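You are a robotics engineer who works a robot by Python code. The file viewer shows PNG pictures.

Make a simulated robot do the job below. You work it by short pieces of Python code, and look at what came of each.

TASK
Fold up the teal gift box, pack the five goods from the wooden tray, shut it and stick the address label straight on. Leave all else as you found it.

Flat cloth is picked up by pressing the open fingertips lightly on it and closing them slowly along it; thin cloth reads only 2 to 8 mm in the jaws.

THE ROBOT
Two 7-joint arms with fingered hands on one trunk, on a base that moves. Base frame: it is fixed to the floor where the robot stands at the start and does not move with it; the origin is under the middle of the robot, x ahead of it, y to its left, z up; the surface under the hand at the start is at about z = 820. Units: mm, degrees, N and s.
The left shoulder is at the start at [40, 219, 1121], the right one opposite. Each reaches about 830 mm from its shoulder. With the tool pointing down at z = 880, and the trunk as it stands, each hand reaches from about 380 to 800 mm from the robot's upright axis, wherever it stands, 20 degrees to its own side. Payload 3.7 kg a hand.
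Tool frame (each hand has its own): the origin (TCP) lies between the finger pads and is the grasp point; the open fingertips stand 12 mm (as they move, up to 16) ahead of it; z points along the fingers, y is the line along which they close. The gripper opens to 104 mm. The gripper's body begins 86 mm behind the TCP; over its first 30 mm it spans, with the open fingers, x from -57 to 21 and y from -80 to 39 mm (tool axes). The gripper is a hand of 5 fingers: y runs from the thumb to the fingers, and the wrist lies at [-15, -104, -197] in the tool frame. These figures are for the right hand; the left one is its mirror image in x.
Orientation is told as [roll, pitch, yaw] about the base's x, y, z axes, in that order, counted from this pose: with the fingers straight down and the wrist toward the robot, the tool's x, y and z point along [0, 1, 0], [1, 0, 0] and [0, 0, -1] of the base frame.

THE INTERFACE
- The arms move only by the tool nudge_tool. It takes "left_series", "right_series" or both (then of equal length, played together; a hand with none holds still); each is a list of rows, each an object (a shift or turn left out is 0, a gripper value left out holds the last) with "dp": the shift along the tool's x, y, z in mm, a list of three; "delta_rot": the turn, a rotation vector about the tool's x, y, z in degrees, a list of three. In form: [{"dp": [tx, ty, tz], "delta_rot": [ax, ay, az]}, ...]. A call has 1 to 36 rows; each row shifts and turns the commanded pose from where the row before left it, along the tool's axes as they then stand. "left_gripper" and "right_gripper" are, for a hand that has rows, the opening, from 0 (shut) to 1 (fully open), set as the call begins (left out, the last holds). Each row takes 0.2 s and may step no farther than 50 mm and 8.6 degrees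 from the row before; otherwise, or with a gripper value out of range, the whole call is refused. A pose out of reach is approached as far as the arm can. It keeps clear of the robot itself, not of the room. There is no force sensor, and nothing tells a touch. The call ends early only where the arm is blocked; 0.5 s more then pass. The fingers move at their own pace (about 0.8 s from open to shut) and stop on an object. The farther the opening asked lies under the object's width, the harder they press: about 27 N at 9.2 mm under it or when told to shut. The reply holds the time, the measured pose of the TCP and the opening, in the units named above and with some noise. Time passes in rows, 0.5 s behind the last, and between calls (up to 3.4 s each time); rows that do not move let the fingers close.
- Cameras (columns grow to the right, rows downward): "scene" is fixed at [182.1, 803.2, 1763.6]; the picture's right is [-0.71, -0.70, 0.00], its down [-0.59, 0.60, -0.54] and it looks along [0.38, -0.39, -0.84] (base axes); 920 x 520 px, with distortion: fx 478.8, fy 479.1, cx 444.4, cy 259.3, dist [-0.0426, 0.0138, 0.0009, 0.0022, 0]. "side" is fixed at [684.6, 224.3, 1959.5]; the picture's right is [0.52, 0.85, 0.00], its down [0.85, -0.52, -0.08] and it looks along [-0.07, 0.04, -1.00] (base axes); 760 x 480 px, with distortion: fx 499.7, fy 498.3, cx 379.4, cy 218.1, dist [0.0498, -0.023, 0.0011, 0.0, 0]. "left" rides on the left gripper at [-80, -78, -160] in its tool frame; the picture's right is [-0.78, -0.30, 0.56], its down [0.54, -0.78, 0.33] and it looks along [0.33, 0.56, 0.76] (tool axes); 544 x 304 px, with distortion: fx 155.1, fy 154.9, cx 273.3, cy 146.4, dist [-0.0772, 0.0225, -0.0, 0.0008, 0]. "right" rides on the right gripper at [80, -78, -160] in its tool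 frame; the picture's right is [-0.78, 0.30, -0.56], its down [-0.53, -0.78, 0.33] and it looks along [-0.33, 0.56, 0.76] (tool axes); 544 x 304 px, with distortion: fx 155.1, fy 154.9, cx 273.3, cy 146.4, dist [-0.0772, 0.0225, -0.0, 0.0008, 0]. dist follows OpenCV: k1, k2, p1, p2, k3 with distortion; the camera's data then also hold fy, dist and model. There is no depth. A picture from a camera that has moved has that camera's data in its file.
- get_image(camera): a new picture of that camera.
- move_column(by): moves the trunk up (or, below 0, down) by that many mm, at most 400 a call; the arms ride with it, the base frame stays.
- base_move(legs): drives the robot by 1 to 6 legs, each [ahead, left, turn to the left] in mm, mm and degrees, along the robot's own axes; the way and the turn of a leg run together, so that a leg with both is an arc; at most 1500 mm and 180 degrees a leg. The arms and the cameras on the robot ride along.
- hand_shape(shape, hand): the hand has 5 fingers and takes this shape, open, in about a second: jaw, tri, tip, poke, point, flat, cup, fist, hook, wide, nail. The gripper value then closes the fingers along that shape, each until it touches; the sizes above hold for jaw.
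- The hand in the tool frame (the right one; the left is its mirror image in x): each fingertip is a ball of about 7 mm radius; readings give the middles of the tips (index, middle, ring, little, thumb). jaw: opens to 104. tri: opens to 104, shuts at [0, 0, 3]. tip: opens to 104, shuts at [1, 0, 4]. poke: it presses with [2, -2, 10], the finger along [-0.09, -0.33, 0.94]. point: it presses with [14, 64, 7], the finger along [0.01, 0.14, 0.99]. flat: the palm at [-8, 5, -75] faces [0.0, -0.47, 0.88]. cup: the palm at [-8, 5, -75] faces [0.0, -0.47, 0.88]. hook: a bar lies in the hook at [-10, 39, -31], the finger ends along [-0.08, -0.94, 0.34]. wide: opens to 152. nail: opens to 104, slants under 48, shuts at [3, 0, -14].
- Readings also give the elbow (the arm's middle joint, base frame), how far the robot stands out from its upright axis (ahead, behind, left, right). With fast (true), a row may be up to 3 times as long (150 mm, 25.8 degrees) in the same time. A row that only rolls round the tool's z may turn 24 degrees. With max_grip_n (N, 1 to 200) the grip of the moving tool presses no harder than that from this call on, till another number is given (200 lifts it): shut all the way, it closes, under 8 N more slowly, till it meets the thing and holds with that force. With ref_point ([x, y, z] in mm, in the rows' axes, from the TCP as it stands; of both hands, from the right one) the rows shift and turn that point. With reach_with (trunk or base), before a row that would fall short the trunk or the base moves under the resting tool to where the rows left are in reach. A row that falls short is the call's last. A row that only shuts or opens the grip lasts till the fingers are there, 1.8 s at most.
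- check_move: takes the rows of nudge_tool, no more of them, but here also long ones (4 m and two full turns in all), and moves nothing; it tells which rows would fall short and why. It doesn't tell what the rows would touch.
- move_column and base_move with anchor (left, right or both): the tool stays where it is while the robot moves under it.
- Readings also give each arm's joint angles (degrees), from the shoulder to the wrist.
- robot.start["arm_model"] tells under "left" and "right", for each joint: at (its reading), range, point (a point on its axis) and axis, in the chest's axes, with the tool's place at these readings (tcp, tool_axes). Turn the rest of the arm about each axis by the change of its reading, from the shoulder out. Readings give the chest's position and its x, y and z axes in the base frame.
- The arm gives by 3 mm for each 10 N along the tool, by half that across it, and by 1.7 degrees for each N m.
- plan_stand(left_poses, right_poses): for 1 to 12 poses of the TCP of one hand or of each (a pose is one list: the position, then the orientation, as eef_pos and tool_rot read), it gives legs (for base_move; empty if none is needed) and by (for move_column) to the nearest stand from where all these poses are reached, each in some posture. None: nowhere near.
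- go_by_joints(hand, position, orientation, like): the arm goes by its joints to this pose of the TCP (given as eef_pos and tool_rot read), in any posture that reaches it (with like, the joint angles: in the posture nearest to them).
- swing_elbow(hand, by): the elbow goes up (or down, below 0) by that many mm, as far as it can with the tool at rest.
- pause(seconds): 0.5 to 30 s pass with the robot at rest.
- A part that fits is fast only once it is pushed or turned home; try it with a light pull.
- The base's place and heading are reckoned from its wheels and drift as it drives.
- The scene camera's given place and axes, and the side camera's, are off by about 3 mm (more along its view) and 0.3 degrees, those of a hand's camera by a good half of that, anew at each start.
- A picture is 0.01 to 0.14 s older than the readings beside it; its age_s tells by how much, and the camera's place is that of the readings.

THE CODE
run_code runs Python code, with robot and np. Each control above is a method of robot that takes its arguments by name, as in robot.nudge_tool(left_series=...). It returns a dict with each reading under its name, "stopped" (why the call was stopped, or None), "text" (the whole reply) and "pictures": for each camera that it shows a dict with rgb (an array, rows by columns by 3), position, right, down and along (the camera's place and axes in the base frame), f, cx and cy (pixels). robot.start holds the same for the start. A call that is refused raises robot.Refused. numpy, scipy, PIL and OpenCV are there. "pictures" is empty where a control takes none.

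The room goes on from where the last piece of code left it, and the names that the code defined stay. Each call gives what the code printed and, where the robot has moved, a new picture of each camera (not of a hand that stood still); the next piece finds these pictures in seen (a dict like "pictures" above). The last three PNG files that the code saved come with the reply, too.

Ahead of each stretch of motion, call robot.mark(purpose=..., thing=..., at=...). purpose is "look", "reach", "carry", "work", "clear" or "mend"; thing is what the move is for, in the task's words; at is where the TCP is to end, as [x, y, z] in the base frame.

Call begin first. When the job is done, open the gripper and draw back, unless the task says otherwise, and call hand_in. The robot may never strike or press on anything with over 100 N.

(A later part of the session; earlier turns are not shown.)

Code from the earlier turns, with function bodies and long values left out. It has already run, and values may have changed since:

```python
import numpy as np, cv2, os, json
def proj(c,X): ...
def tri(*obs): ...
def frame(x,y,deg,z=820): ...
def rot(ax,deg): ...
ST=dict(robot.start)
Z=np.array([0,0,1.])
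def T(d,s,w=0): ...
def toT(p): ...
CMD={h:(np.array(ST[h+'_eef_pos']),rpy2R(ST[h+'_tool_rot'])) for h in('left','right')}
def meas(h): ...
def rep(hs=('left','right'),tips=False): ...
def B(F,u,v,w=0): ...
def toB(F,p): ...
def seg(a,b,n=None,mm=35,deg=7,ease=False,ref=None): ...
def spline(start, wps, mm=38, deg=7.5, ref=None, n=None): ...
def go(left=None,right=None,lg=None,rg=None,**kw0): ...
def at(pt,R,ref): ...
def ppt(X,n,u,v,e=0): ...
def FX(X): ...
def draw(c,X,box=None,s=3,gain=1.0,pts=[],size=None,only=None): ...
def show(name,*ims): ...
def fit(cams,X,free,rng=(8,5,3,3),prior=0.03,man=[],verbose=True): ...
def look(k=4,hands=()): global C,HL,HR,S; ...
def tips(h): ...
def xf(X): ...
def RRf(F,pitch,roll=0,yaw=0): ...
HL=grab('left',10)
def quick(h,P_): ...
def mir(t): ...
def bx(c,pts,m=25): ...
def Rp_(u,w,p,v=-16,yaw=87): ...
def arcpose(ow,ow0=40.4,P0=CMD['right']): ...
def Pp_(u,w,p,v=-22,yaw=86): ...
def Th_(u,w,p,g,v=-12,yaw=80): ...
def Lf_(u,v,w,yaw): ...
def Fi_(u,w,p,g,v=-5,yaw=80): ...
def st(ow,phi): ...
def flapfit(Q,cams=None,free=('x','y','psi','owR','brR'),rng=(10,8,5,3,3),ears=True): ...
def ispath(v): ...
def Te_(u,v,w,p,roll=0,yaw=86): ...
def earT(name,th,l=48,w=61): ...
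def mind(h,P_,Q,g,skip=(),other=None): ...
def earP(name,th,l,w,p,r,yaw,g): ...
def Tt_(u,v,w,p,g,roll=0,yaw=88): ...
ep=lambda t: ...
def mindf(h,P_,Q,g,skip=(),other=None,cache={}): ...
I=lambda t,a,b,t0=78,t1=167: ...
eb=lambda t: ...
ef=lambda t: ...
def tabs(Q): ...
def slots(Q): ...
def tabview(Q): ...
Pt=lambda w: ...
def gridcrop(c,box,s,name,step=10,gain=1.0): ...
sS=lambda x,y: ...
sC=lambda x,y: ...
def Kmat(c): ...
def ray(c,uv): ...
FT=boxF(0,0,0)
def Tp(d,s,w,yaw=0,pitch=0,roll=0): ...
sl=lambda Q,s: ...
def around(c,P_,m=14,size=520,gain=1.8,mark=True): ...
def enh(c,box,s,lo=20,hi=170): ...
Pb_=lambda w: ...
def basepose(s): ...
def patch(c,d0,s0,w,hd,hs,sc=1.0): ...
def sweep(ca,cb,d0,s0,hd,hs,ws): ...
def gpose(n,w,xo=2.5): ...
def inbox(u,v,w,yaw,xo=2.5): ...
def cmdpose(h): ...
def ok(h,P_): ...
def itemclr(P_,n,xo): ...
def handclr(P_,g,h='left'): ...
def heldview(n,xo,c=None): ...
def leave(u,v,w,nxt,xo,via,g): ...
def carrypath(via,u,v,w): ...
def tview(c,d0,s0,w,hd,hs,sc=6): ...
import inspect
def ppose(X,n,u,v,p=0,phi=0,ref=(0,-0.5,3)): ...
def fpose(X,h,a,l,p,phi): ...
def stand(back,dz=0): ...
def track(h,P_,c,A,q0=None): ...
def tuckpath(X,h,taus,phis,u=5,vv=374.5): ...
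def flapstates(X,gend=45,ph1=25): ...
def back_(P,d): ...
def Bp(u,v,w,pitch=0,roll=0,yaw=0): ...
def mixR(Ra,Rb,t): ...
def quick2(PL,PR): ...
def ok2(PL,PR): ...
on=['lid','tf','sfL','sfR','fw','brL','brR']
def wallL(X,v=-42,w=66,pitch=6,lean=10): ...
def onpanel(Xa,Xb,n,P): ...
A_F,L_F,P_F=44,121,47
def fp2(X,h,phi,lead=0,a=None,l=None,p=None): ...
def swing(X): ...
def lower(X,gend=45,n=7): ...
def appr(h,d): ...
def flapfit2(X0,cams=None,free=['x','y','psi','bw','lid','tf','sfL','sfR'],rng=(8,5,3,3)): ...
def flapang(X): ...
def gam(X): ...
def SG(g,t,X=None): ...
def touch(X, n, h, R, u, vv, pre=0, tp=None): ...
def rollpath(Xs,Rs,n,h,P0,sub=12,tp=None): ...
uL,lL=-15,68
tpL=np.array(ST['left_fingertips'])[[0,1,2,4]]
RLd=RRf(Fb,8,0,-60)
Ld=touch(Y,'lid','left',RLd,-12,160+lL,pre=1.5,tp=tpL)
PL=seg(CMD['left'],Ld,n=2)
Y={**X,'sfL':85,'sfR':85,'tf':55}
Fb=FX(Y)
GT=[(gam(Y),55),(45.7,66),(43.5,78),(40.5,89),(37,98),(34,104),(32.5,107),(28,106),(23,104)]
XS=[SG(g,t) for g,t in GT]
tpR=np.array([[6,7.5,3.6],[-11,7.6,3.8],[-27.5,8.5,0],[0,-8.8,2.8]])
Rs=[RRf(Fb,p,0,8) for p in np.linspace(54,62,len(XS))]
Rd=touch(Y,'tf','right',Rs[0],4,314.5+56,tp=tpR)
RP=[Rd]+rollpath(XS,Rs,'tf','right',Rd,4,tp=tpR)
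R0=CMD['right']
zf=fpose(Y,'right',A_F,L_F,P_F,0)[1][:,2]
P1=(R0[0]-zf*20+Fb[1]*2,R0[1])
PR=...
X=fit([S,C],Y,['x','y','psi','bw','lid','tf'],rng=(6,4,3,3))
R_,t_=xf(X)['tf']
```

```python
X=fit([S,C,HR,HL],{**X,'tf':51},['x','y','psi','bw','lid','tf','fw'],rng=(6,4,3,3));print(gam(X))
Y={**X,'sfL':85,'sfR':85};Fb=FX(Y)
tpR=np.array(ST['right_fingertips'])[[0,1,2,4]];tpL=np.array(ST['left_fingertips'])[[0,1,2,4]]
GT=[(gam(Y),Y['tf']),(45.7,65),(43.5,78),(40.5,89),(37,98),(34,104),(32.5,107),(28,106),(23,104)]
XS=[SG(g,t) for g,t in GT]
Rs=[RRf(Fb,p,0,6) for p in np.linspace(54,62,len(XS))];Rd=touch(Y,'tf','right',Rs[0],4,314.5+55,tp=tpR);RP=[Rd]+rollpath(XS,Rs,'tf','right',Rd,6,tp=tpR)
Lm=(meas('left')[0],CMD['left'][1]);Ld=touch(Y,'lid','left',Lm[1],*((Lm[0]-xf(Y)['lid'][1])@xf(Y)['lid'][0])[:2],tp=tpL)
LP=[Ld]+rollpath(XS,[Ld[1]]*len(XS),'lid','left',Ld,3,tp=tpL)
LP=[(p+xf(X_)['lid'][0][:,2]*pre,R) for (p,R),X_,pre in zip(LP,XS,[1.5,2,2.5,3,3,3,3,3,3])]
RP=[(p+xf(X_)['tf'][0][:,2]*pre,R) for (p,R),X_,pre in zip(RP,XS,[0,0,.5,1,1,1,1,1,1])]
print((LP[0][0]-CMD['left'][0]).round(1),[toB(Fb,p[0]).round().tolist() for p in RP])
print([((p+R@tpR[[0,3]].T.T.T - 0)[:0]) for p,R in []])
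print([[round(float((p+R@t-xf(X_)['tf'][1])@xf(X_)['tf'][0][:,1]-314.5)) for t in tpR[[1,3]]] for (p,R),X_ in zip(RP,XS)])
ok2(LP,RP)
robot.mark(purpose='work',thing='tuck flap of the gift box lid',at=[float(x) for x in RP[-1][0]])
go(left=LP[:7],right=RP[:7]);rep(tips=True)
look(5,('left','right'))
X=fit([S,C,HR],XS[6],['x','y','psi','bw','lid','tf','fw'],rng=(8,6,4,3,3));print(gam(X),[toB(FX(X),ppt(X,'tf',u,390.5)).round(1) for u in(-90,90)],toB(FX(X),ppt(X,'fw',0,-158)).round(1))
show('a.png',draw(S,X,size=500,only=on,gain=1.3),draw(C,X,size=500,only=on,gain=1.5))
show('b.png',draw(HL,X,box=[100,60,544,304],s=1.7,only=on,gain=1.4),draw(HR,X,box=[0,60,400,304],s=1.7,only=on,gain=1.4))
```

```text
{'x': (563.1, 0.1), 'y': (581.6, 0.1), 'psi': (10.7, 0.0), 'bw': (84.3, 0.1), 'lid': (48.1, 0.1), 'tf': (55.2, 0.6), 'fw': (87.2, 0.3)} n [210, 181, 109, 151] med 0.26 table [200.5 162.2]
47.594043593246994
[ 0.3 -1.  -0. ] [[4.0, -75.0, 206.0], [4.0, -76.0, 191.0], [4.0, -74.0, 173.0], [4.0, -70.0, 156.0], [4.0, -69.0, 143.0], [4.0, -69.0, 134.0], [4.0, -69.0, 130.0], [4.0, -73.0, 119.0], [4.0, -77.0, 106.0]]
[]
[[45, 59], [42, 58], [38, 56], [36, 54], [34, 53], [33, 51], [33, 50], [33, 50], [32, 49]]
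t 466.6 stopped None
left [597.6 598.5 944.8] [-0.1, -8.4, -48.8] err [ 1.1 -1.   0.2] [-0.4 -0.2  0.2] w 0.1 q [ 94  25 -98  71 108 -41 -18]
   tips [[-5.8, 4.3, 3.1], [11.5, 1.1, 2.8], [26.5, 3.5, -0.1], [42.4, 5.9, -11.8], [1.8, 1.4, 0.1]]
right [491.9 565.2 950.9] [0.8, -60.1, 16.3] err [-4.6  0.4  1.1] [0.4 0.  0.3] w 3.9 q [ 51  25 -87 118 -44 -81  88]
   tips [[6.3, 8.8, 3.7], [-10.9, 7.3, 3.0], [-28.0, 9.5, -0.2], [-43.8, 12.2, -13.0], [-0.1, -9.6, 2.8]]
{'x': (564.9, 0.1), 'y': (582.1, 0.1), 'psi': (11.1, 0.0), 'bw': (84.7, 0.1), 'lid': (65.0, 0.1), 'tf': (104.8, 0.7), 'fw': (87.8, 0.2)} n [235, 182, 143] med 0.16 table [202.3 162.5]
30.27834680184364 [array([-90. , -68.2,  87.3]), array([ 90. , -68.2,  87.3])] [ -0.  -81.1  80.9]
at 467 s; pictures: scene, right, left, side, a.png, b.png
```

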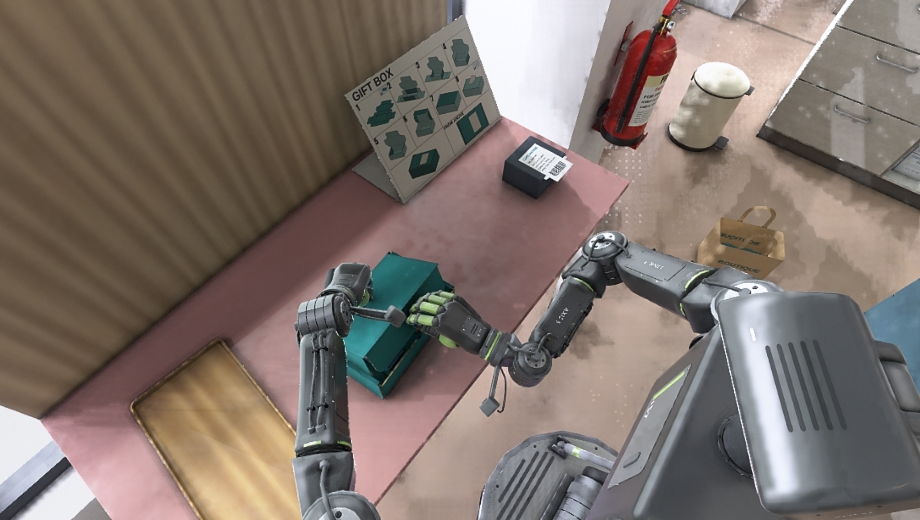

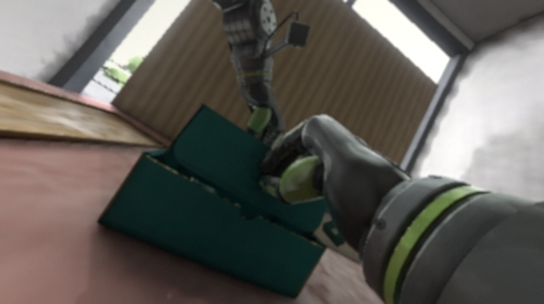

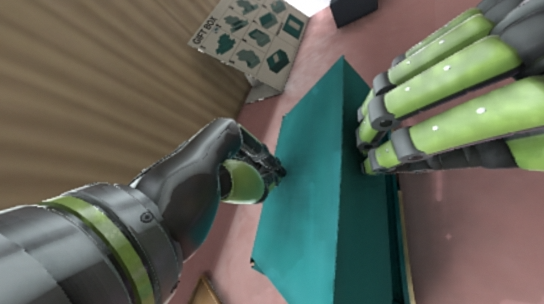

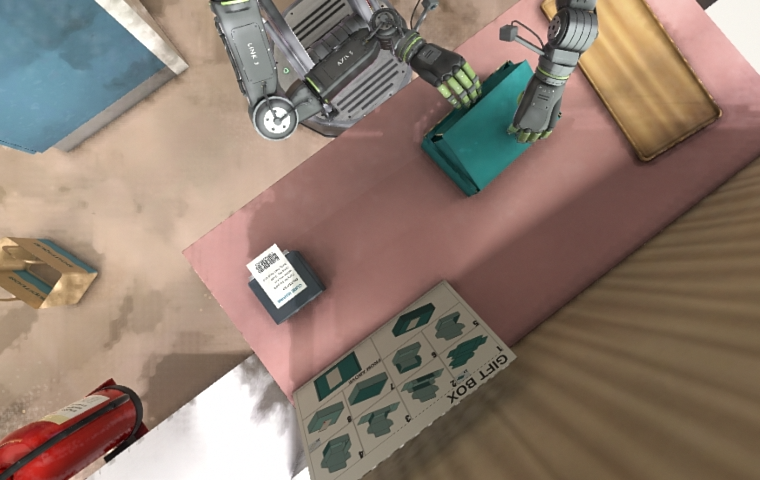

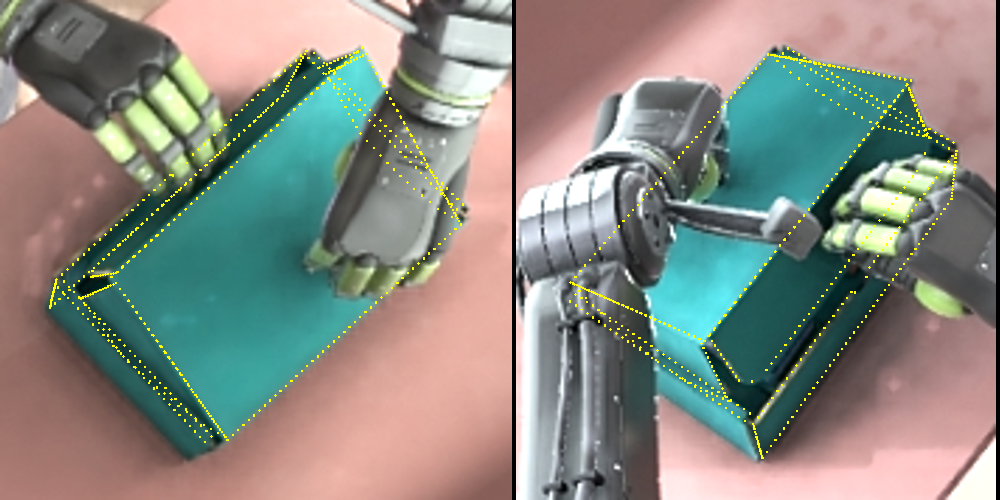

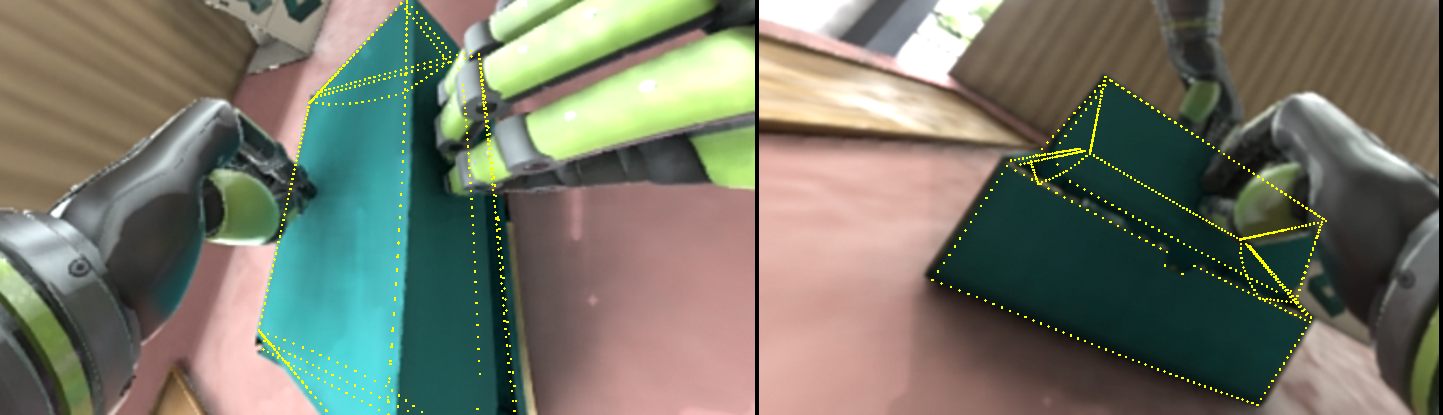

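```python
print([toB(FX(X),p).round(1).tolist() for p in tips('right')])
RP2=[(p+Fb[2]*1.5,R) for p,R in RP[7:]]
go(left=LP[7:],right=RP2);rep(tips=True)
look(5,('left','right'))
X=fit([S,C,HR],{**X,'lid':X['lid']+9.5,'tf':102},['x','y','psi','bw','lid','tf','fw'],rng=(6,4,3,3));print(gam(X),[toB(FX(X),ppt(X,'tf',u,390.5)).round(1) for u in(-90,90)],toB(FX(X),ppt(X,'fw',0,-158)).round(1))
print([toB(FX(X),p).round(1).tolist() for p in tips('right')])
show('a.png',draw(S,X,size=500,only=[],gain=1.3),draw(C,X,size=500,only=[],gain=1.8))
show('b.png',draw(HL,X,box=[200,40,460,304],s=2.4,only=[],gain=1.4),draw(HR,X,box=[80,90,350,304],s=3,only=[],gain=2.4))
```

```text
[[-4.4, -67.9, 136.7], [12.8, -67.5, 135.7], [30.0, -67.4, 139.0], [46.8, -75.5, 147.7], [2.8, -77.2, 121.2]]
t 467.6 stopped None
left [592.8 598.1 937. ] [-0.1, -8.5, -48.8] err [ 1.  -0.5  2.1] [-0.4 -0.3  0.2] w 0.1 q [ 93  26 -99  73 107 -40 -17]
   tips [[-5.8, 4.3, 3.1], [11.5, 1.1, 2.8], [26.5, 3.5, -0.1], [42.4, 5.9, -11.8], [1.8, 1.4, 0.1]]
right [486.  564.6 925. ] [1.0, -62.2, 16.4] err [-4.   1.  -0.9] [ 0.5 -0.1  0.6] w 3.1 q [ 49  25 -90 115 -51 -81  92]
   tips [[5.6, 8.5, 3.2], [-10.6, 9.0, 4.5], [-28.0, 9.5, -0.2], [-43.8, 12.2, -13.0], [-0.1, -9.6, 2.8]]
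{'x': (565.7, 0.1), 'y': (582.0, 0.1), 'psi': (10.9, 0.1), 'bw': (85.2, 0.1), 'lid': (73.3, 0.1), 'tf': (104.4, 2.4), 'fw': (87.6, 0.2)} n [248, 185, 133] med 0.3 table [203.2 162.3]
21.50293898185349 [array([-90. , -68.2,  63.9]), array([ 90. , -68.2,  63.9])] [  0.  -81.4  80.9]
[[-4.2, -75.4, 111.1], [11.8, -72.3, 110.8], [29.5, -74.2, 113.3], [46.4, -82.4, 121.5], [2.3, -83.6, 95.2]]
at 468 s; pictures: scene, right, left, side, a.png, b.png
```

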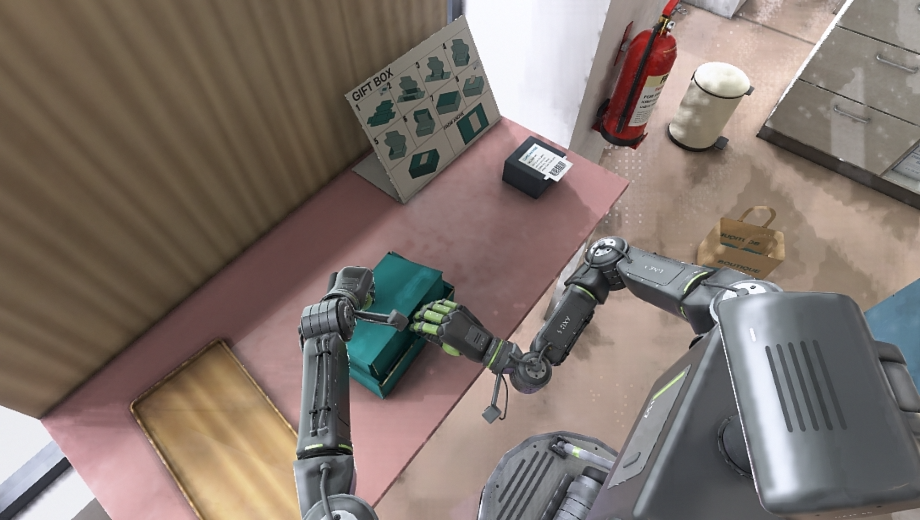

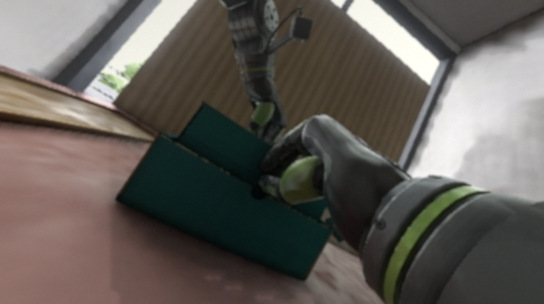

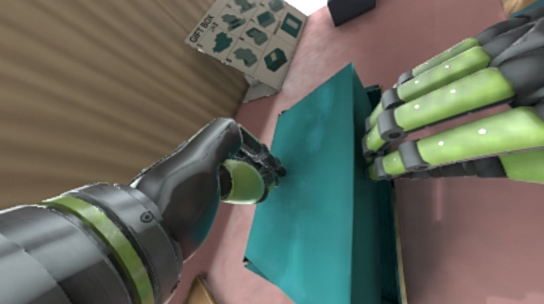

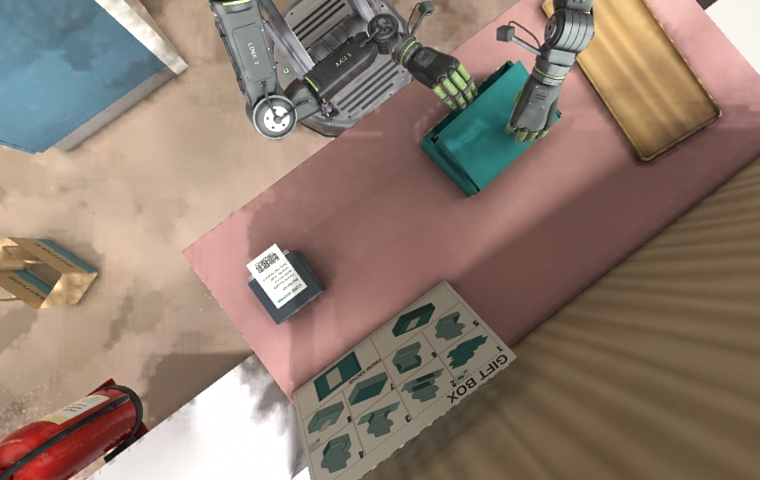

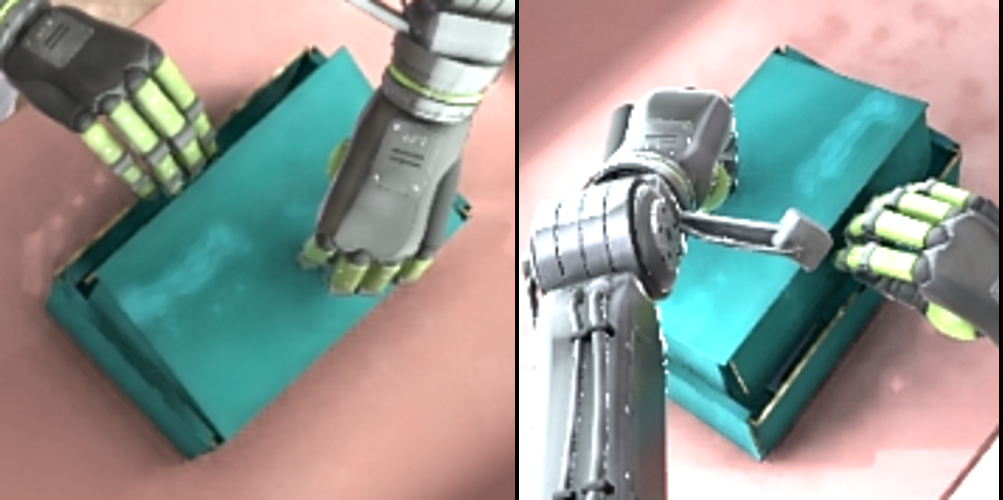

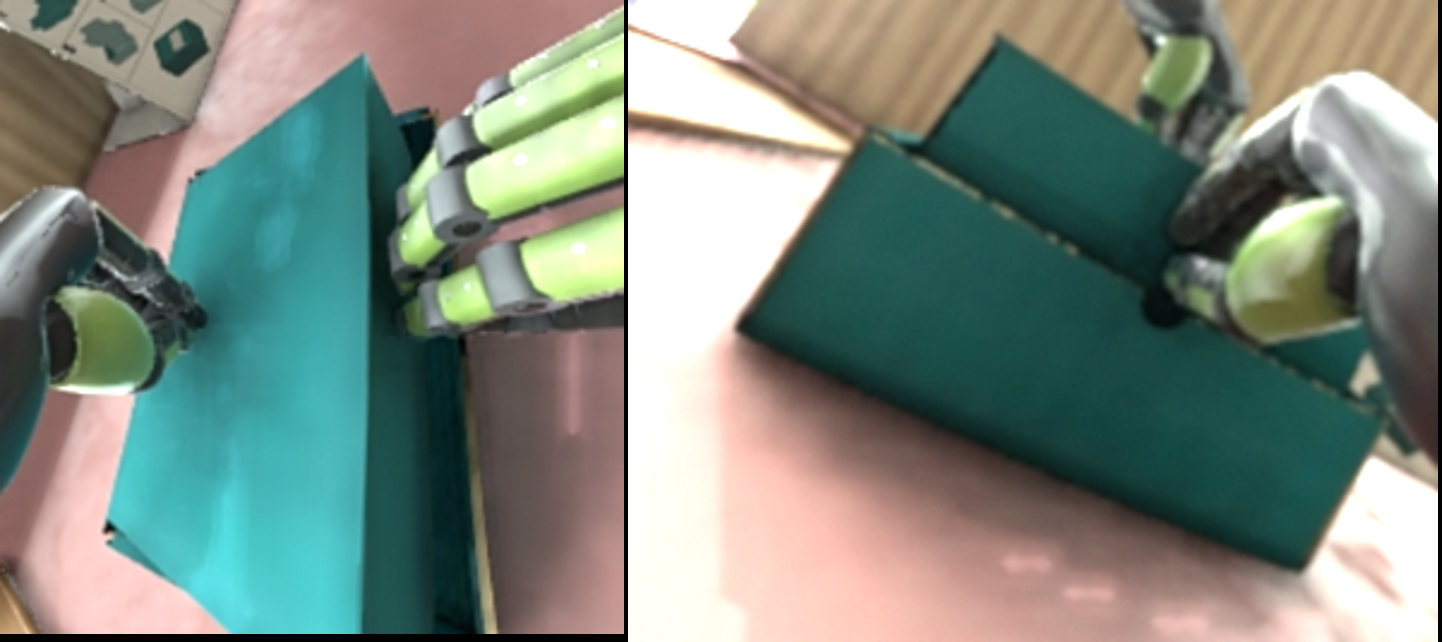

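```python
Y={**X,'sfL':87,'sfR':87};Fb=FX(Y)
look(16,())
gridcrop(S,[240,235,335,330],10,'a.png',5);gridcrop(C,[495,128,580,203],12,'b.png',5,1.0)
```

```text
at 468 s; pictures: a.png, b.png
```

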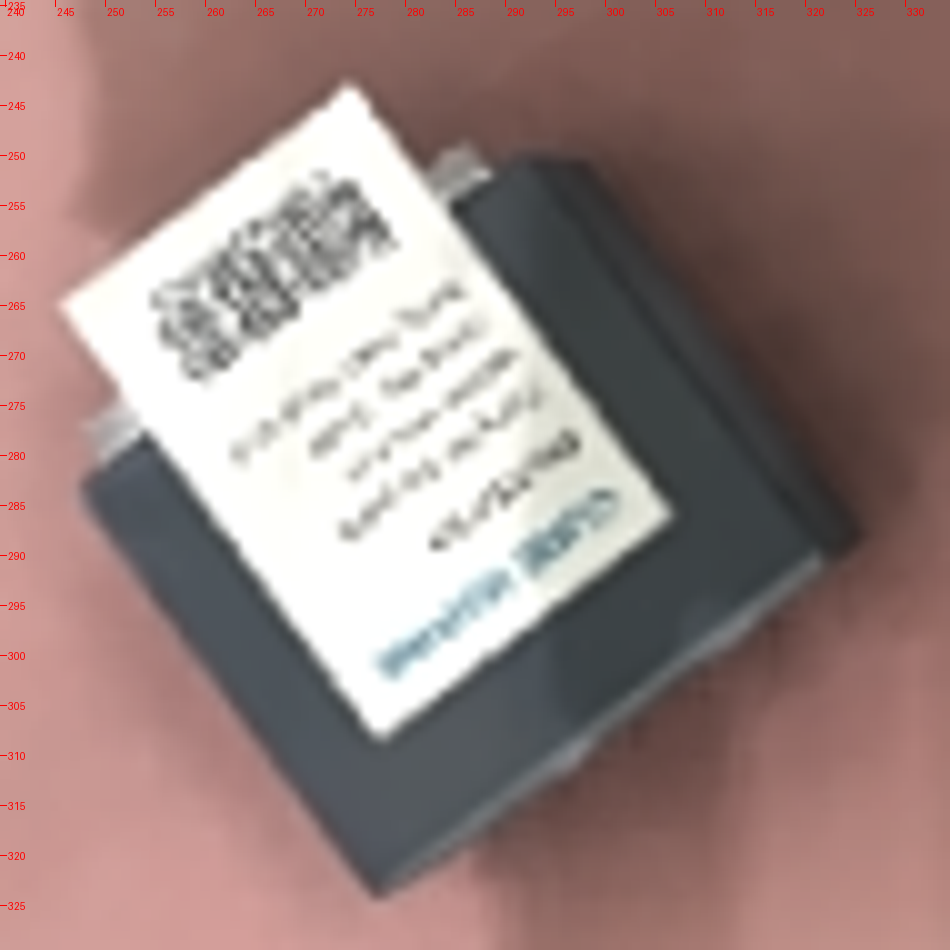

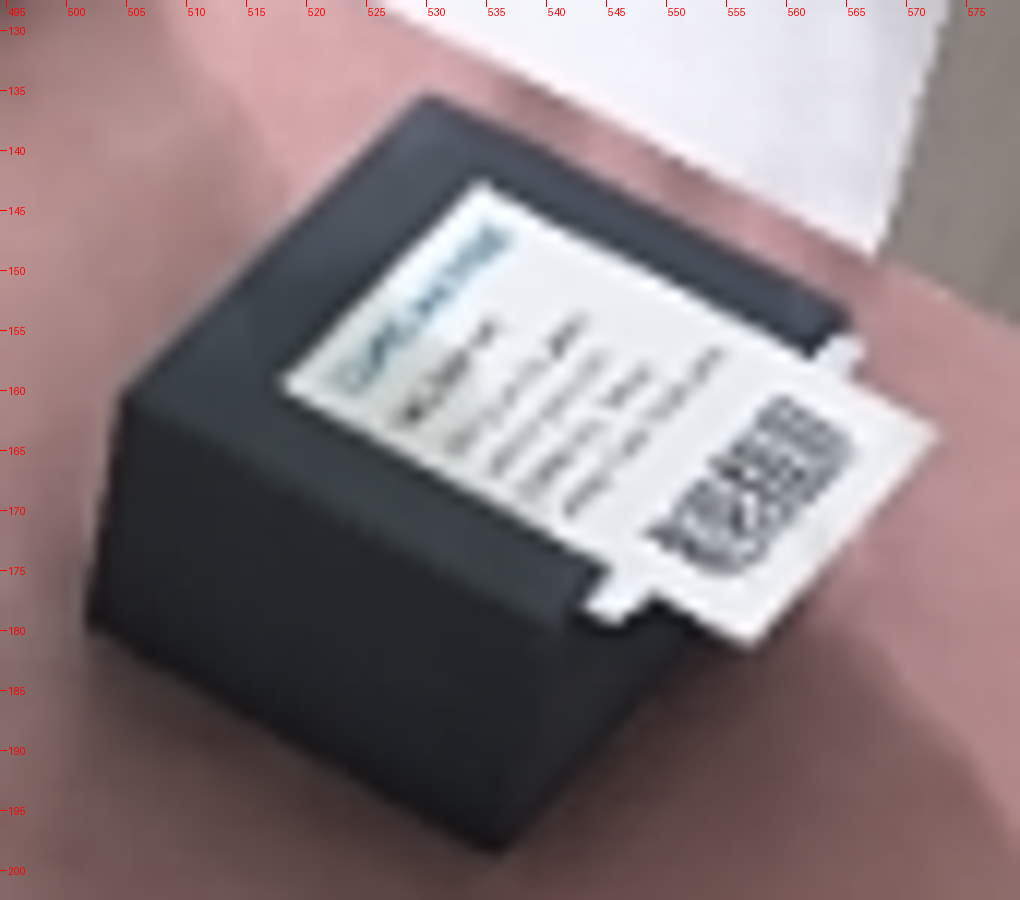

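```python
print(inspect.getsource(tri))
ps={'nl':((274.5,242.5),(557.2,181.8)),'nr':((245.1,265.0),(573.1,163.5)),'fl':((307.1,286.0),(517.7,159.6)),'fr':((277.5,308.9),(534.5,142.3)),
'Pbl':((321.7,290),(504.5,160.2)),'Pbr':((277.3,324.5),(530.2,135.2)),'Pfr':((247.3,283),(565.6,153.8)),'Pfl':((292.2,250),(540.8,180.4)),'barl':((286.5,249),(545.8,180)),'barr':((247.7,277.7),(566.8,156.6))}
LB={}
for k,(a,b) in ps.items():
    try:r=tri([(S,a),(C,b)])
    except Exception as e:r=tri(S,a,C,b)
    LB[k]=r[0] if isinstance(r,tuple) else r;print(k,r,toT(LB[k]).round(1))
print(np.linalg.norm(LB['nl']-LB['nr']),np.linalg.norm(LB['fl']-LB['fr']),np.linalg.norm(LB['nl']-LB['fl']),np.linalg.norm(LB['nr']-LB['fr']))
```

```text
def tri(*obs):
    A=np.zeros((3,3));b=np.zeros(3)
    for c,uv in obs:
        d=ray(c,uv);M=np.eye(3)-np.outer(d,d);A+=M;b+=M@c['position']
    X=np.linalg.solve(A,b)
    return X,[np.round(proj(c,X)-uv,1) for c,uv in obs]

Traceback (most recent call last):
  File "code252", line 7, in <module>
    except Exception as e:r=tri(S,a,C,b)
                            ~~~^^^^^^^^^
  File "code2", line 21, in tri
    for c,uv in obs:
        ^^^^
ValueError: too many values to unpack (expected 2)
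at 468 s; pictures: none, as the robot has not moved
```

```python
LB={}
for k,(a,b) in ps.items():
    r=tri((S,np.array(a)),(C,np.array(b)));LB[k]=r[0];print(k,r[0].round(1),r[1],toT(LB[k]).round(1))
print(np.linalg.norm(LB['nl']-LB['nr']),np.linalg.norm(LB['fl']-LB['fr']),np.linalg.norm(LB['nl']-LB['fl']),np.linalg.norm(LB['nr']-LB['fr']))
d=(LB['fl']+LB['fr']-LB['nl']-LB['nr'])/2;print(np.degrees(np.arctan2(d[1],d[0])),np.degrees(np.arcsin(d[2]/np.linalg.norm(d))))
```

```text
nl [536.1  54.1 895.6] [array([0.1, 0.1]), array([0.1, 0. ])] [ 120.4 -359.9   75.6]
nr [544.6 -22.5 896.2] [array([0.1, 0.1]), array([0.1, 0. ])] [ 121.1 -437.    76.2]
fl [651.1  65.7 897.4] [array([-0.,  0.]), array([0., 0.])] [ 235.9 -360.    77.4]
fr [659.2 -11.  898.7] [array([-0.1, -0. ]), array([-0.1,  0. ])] [ 236.2 -437.1   78.7]
Pbl [674.8  87.4 894.1] [array([0.2, 0.1]), array([0.2, 0. ])] [ 261.7 -340.8   74.1]
Pbr [686.6 -28.9 893.5] [array([-0.1, -0. ]), array([-0.1,  0. ])] [ 261.7 -457.7   73.5]
Pfr [579.3 -38.2 894.4] [array([-0.,  0.]), array([-0.,  0.])] [ 153.9 -456.1   74.4]
Pfl [568.7  77.1 893.3] [array([-0.2, -0. ]), array([-0.2,  0. ])] [ 155.1 -340.4   73.3]
barl [560.6  68.  893.9] [array([-0.2, -0. ]), array([-0.2,  0. ])] [ 146.1 -348.6   73.9]
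barr [570.4 -31.5 895.6] [array([0.1, 0.1]), array([0.1, 0. ])] [ 145.9 -448.5   75.6]
77.07347964853089 77.19751802621833 115.5583507798297 115.14930376769023
5.734604742010458 1.0765257587530852
at 468 s; pictures: none, as the robot has not moved
```

```python
tpL=np.array(ST['left_fingertips'])[[0,1,2,4]]
XS=[SG(g,95) for g in(gam(Y),21,16,11,6,2,-0.5)]
Lm=(meas('left')[0],CMD['left'][1]);Ld=touch(Y,'lid','left',Lm[1],*((Lm[0]-xf(Y)['lid'][1])@xf(Y)['lid'][0])[:2],tp=tpL)
LP=rollpath(XS,[Ld[1]]*len(XS),'lid','left',Ld,3,tp=tpL)
LP=[(p+xf(X_)['lid'][0][:,2]*pre,R) for (p,R),X_,pre in zip(LP,XS[1:],[3,4,5,5.5,6,6])]
print(toB(Fb,CMD['left'][0]).round(1),[toB(Fb,p[0]).round(1).tolist() for p in LP])
R0=CMD['right'];RPw=[(R0[0]+Fb[2]*a+Z*b+Fb[1]*c_,R0[1]) for a,b,c_ in[(-14,2,0),(-28,6,4),(-38,10,14)]]
ok2(LP,RPw)
robot.mark(purpose='work',thing='lid of the gift box',at=[float(x) for x in LP[-1][0]])
go(left=LP,right=RPw);rep(tips=True)
look(6,('left','right'))
X=fit([S,C,HR],{**Y,'lid':93,'tf':92},['x','y','psi','bw','lid','fw'],rng=(6,4,3,3));print(gam(X))
print([toB(FX(X),p).round(1).tolist() for p in tips('left')])
show('a.png',draw(S,X,size=500,only=[],gain=1.3),draw(C,X,size=500,only=[],gain=1.8))
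show('b.png',draw(HL,X,box=[200,40,460,304],s=2.4,only=[],gain=1.4),draw(HR,X,box=[80,90,350,304],s=3,only=[],gain=2.4))
```

```text
[-11.4  28.8 114.9] [[-10.7, 28.2, 113.3], [-10.7, 26.3, 106.9], [-10.7, 25.0, 100.4], [-10.7, 24.5, 94.3], [-10.7, 24.5, 89.4], [-10.7, 24.7, 86.9]]
t 469.1 stopped None
left [589.1 594.7 912.7] [-0.1, -8.6, -49.0] err [ 1.2 -2.5  5.8] [-0.5 -0.3  0. ] w 0.1 q [  91   26 -100   74  106  -37  -17]
   tips [[-6.0, 3.4, 4.0], [10.8, 2.2, 3.6], [26.5, 3.5, -0.1], [42.4, 5.9, -11.8], [1.2, 0.8, -0.4]]
right [453.9 543.1 937.1] [1.0, -62.1, 16.3] err [-1.4  0.4  1.2] [0.5 0.  0.5] w 3.2 q [ 47  29 -91 123 -53 -85  89]
   tips [[5.6, 8.5, 3.2], [-10.6, 9.0, 4.5], [-28.0, 9.5, -0.2], [-43.8, 12.2, -13.0], [-0.1, -9.6, 2.8]]
{'x': (565.6, 0.1), 'y': (582.5, 0.1), 'psi': (10.8, 0.1), 'bw': (85.8, 0.1), 'lid': (92.0, 0.2), 'fw': (88.5, 0.2)} n [270, 167, 149] med 0.36 table [203.1 162.8]
2.244635220011645
[[-1.1, 22.2, 89.3], [-10.7, 36.1, 89.5], [-17.9, 50.0, 93.3], [-25.4, 64.1, 105.2], [-7.5, 26.8, 93.2]]
at 469 s; pictures: scene, right, left, side, a.png, b.png
```

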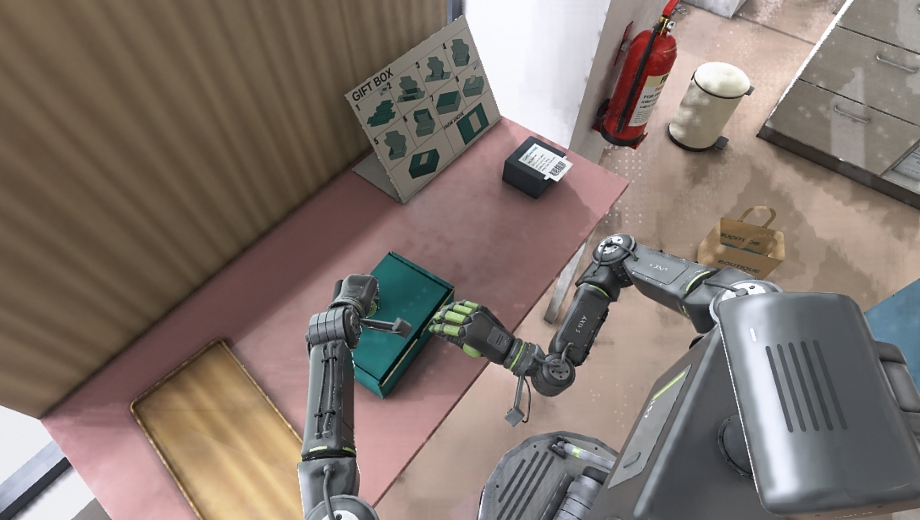

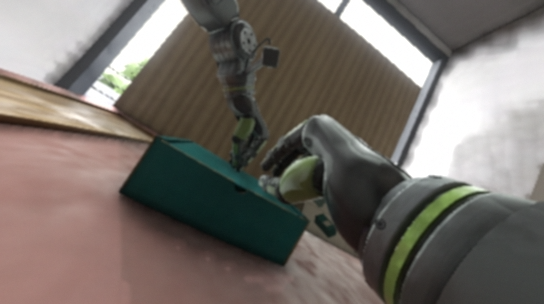

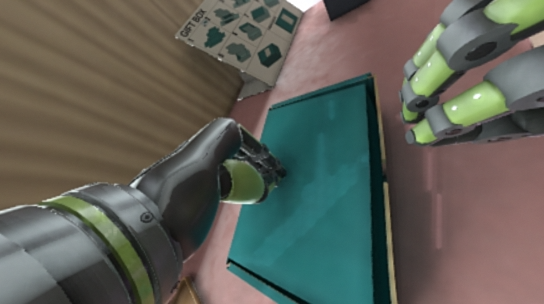

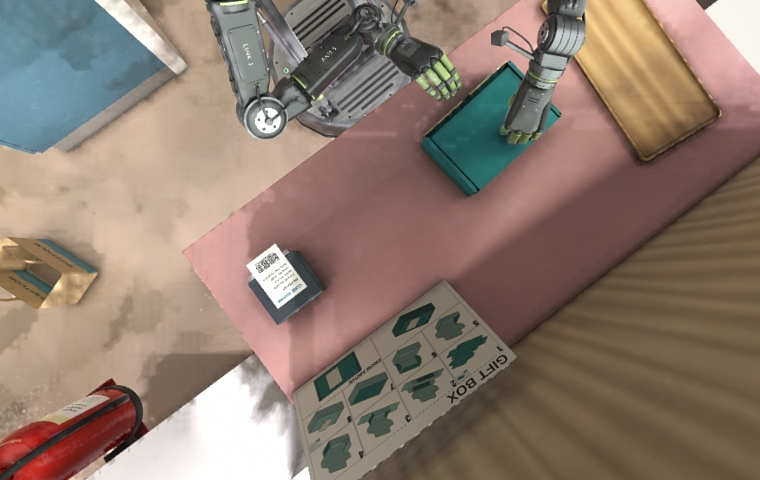

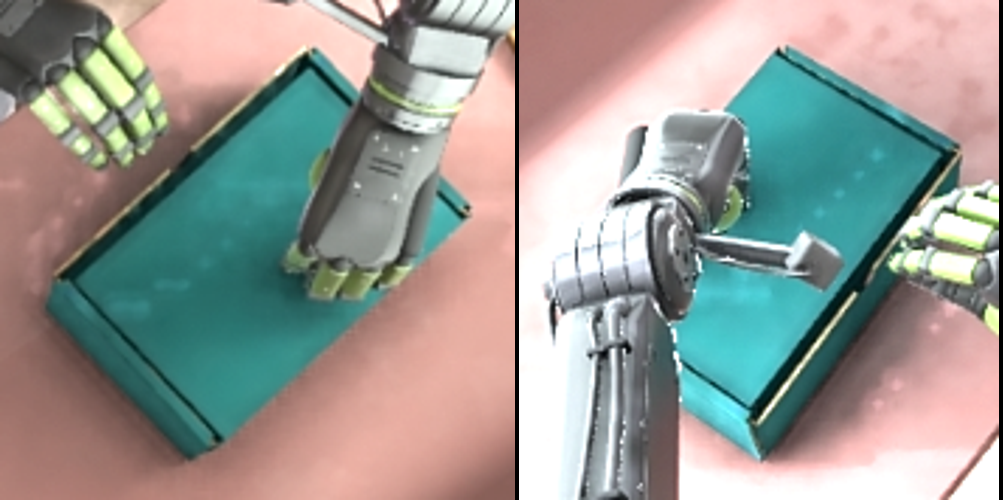

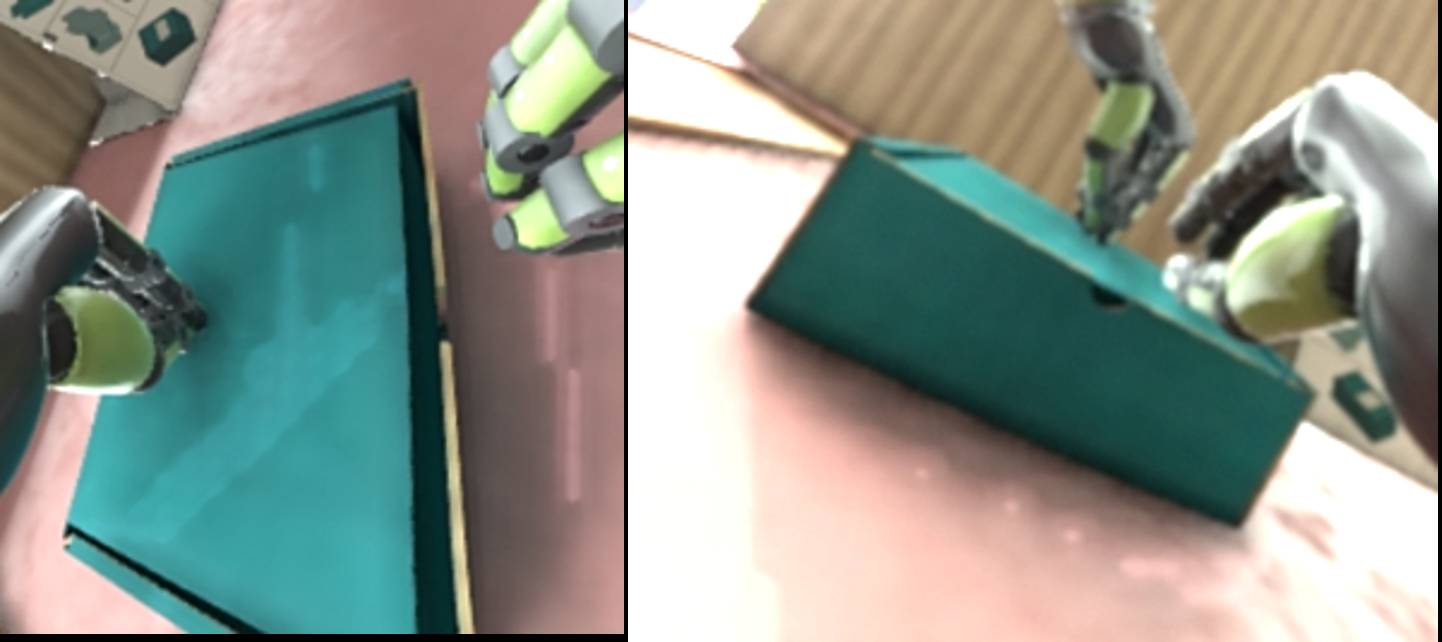

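```python
Y={**X,'lid':180-X['bw']+0.5,'tf':88};Fb=FX(Y)
Ln=(LB['nl']+LB['nr'])/2;Ln[2]=896.0;Ld_=rot(Z,5.75)@np.array([1.,0,0]);FLb=frame(Ln[0],Ln[1],5.75)
Rg=RRf(FLb,74,0,0);G0=at(Ln+13*Ld_,Rg,[0,0,3]);Gp=(G0[0]-Ld_*55+Z*10,Rg)
R0=CMD['right'];print(toT(R0[0]),toT(Gp[0]))
PR=spline(R0,[(T(72,-60,112),mixR(R0[1],Rg,.45)),(T(68,-300,98),mixR(R0[1],Rg,.95)),Gp],mm=48,deg=8)
L0=CMD['left'];PL=spline(L0,[(L0[0]+Z*22,L0[1]),(B(Fb,-45,36,132),L0[1]),(B(Fb,-85,42,138),L0[1])],mm=22)
print(len(PR),['%d %s'%mindf('right',p,Y,0.03) for p in PR+[G0]])
Pl=at(B(Fb,0,-38,102),RRf(Fb,72,0,0),[0,0,3])
print(quick2(PL,PR+seg(Gp,G0)+seg(G0,(G0[0]+Z*45,Rg))+seg((G0[0]+Z*45,Rg),Pl,mm=48)))
ok2(PL,PR)
robot.mark(purpose='reach',thing='address label',at=[float(x) for x in G0[0]])
go(left=PL,right=PR,rg=0.3);rep()
look(6,('left','right'))
X=fit([S,C],Y,['x','y','psi','bw','fw'],rng=(4,3,3))
show('a.png',draw(S,X,size=550,only=['lid'],gain=1.3),draw(C,X,size=550,only=['lid'],gain=1.8))
show('b.png',draw(HL,X,box=[200,40,460,304],s=2.4,only=['lid'],gain=1.4),draw(HR,X,box=[130,60,400,274],s=3,only=[],gain=1.2,pts=list(LB.values())))
```

```text
[ 89.31384919 134.38142869 115.91000502] [  75.83410812 -398.38247903   86.82691207]
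12 ['43 thumbtip-fw', '50 thumbtip-fw', '59 indextip-owR', '85 indextip-owR', '90 thumb-table', '88 thumb-table', '85 thumb-table', '82 thumb-table', '78 thumb-table', '74 thenar-table', '69 thenar-table', '62 flange-table', '25 flange-table']
right hand would fall short: row 25 (row 25: the arm would meet the robot's body; short by 28.0 mm and 0.0 degrees; another posture of the arm reaches the last pose; with reach_with the robot looks for a place from which the rows are in reach)
t 474.5 stopped None
left [592.4 672.7 958.6] [-0.1, -8.3, -49.0] err [ 1.4 -1.2  0.6] [-0.3 -0.1  0. ] w 0.1 q [ 93  34 -94  71 113 -46 -28]
right [497.   12.5 903.6] [1.7, -74.1, 4.3] err [ 1.3  1.2 -3.2] [ 0.5 -0.1  0.2] w 30.9 q [ -9  19  47  89 -46  43  77]
{'x': (564.7, 0.1), 'y': (582.4, 0.1), 'psi': (10.9, 0.1), 'bw': (85.2, 0.1), 'fw': (89.2, 0.2)} n [279, 265] med 0.18 table [202.1 162.8]
at 474 s; pictures: scene, right, left, side, a.png, b.png
```

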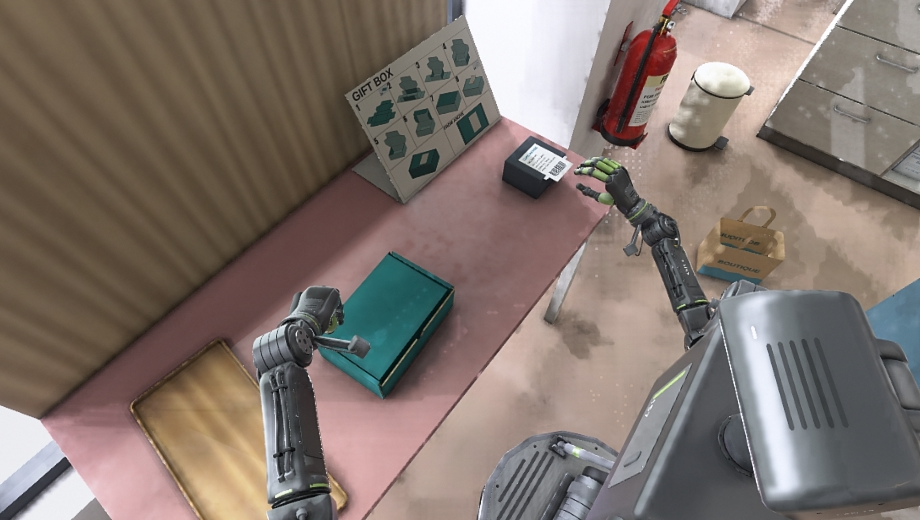

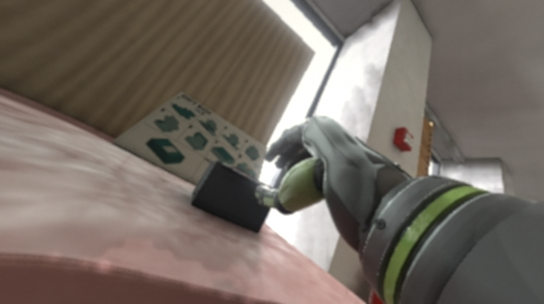

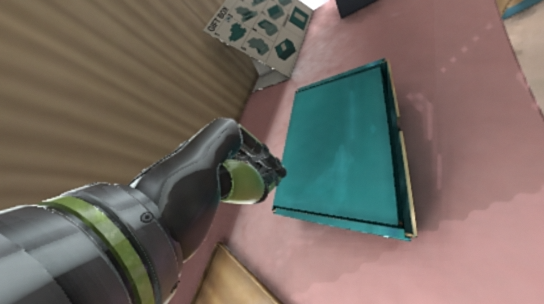

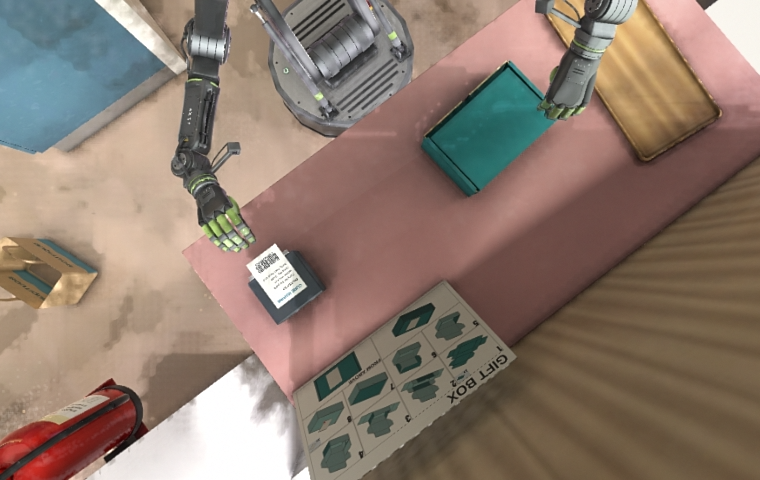

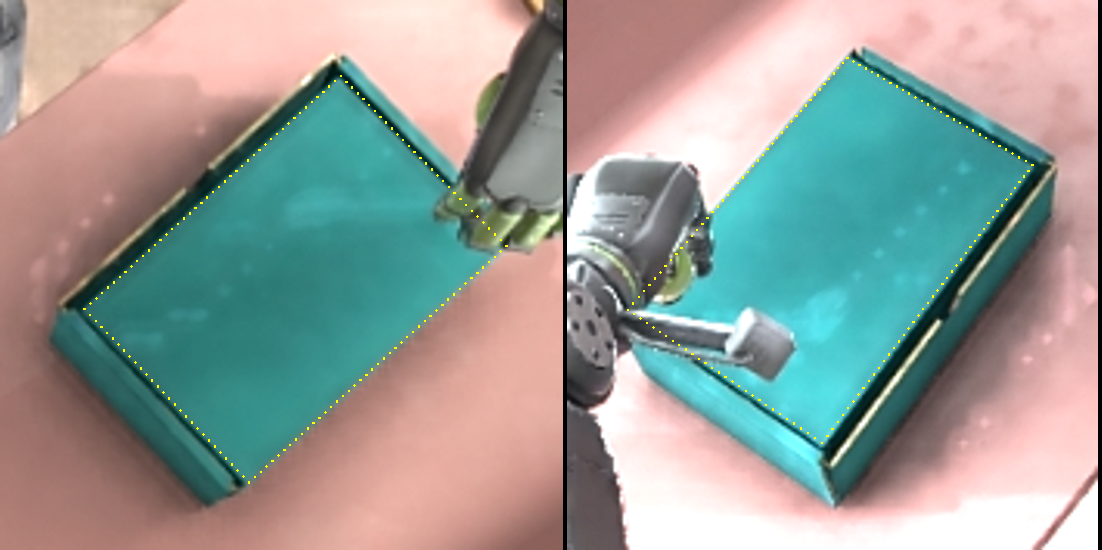

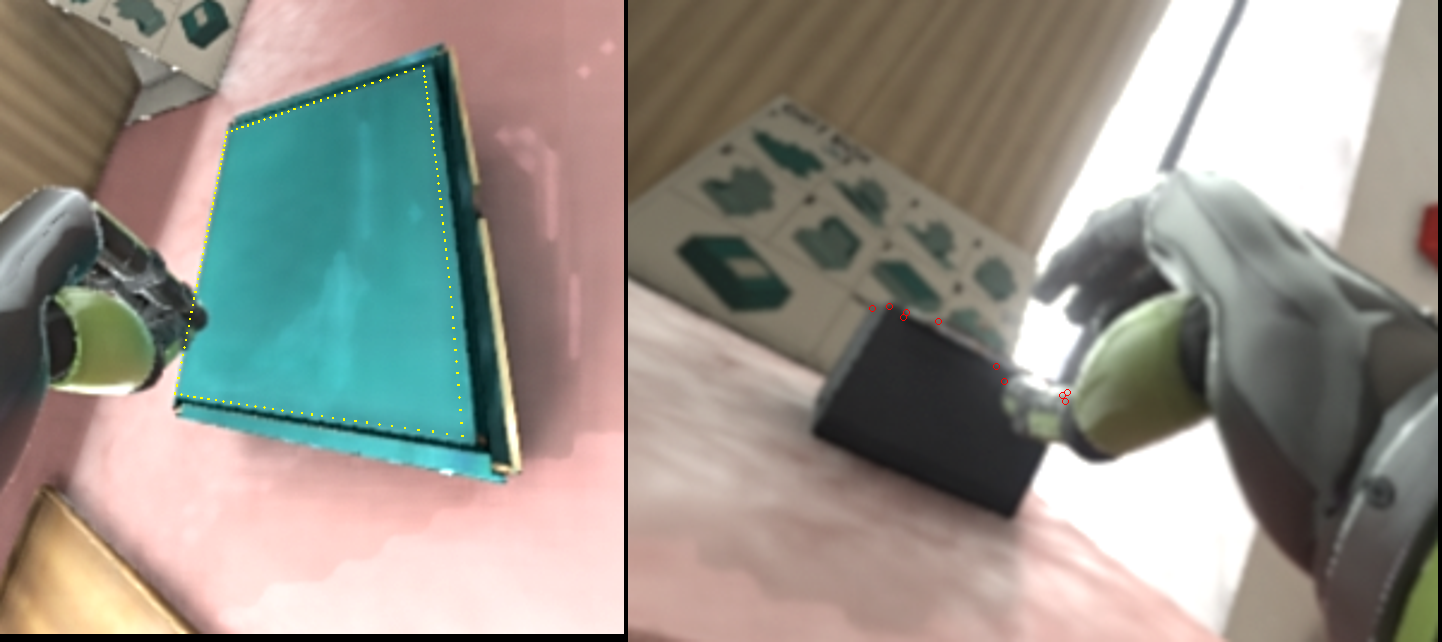

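```python
Y=X;Fb=FX(Y)
look(12,('right',))
for k in LB:print(k,proj(HR,LB[k]).round(1))
gridcrop(HR,[185,135,295,240],9,'a.png',5,1.3)
print(ST['right_elbow'],toT(ST['right_elbow']),(cmdpose('right')[0]-CMD['right'][0]).round(1))
tr=tips('right');show('b.png',draw(S,Y,box=bx(S,np.array(tr),28),size=500,only=[],pts=tr,gain=1.2),draw(C,Y,box=bx(C,np.array(tr),28),size=500,only=[],pts=tr,gain=1.2))
Gu=(G0[0]+Z*45-Ld_*15,Rg)
for pit,yw,dd in[(72,0,100),(65,0,100),(60,0,100),(72,25,100),(60,25,110),(45,20,130)]:
    Pl=at(B(Fb,0,-38,102),RRf(Fb,70,0,0),[0,0,3])
    P_=seg(CMD['right'],G0)+seg(G0,Gu)+spline(Gu,[(T(dd+20,-200,150),RRf(FT,pit,0,yw)),(T(dd+30,60,135),RRf(FT,(pit+70)/2,0,yw*.8)),Pl],mm=45,deg=8)
    print(pit,yw,len(P_),quick('right',P_))
```

```text
nl [233.  166.6]
nr [276.  190.3]
fl [221.4 165.3]
fr [252.4 181.8]
Pbl [211.1 162.2]
Pbr [255.  186.6]
Pfr [275.3 193.2]
Pfl [216.6 161.5]
barl [222.3 163.8]
barr [274.3 191.4]
[50.2, 156.8, 841.8] [-352.68854925 -208.62662158   21.8       ] [ 1.7  1.  -2.7]
72 0 17 every row is in reach
65 0 17 every row is in reach
60 0 17 every row is in reach
72 25 17 every row is in reach
60 25 17 every row is in reach
45 20 17 every row is in reach
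at 474 s; pictures: scene, side, a.png, b.png
```

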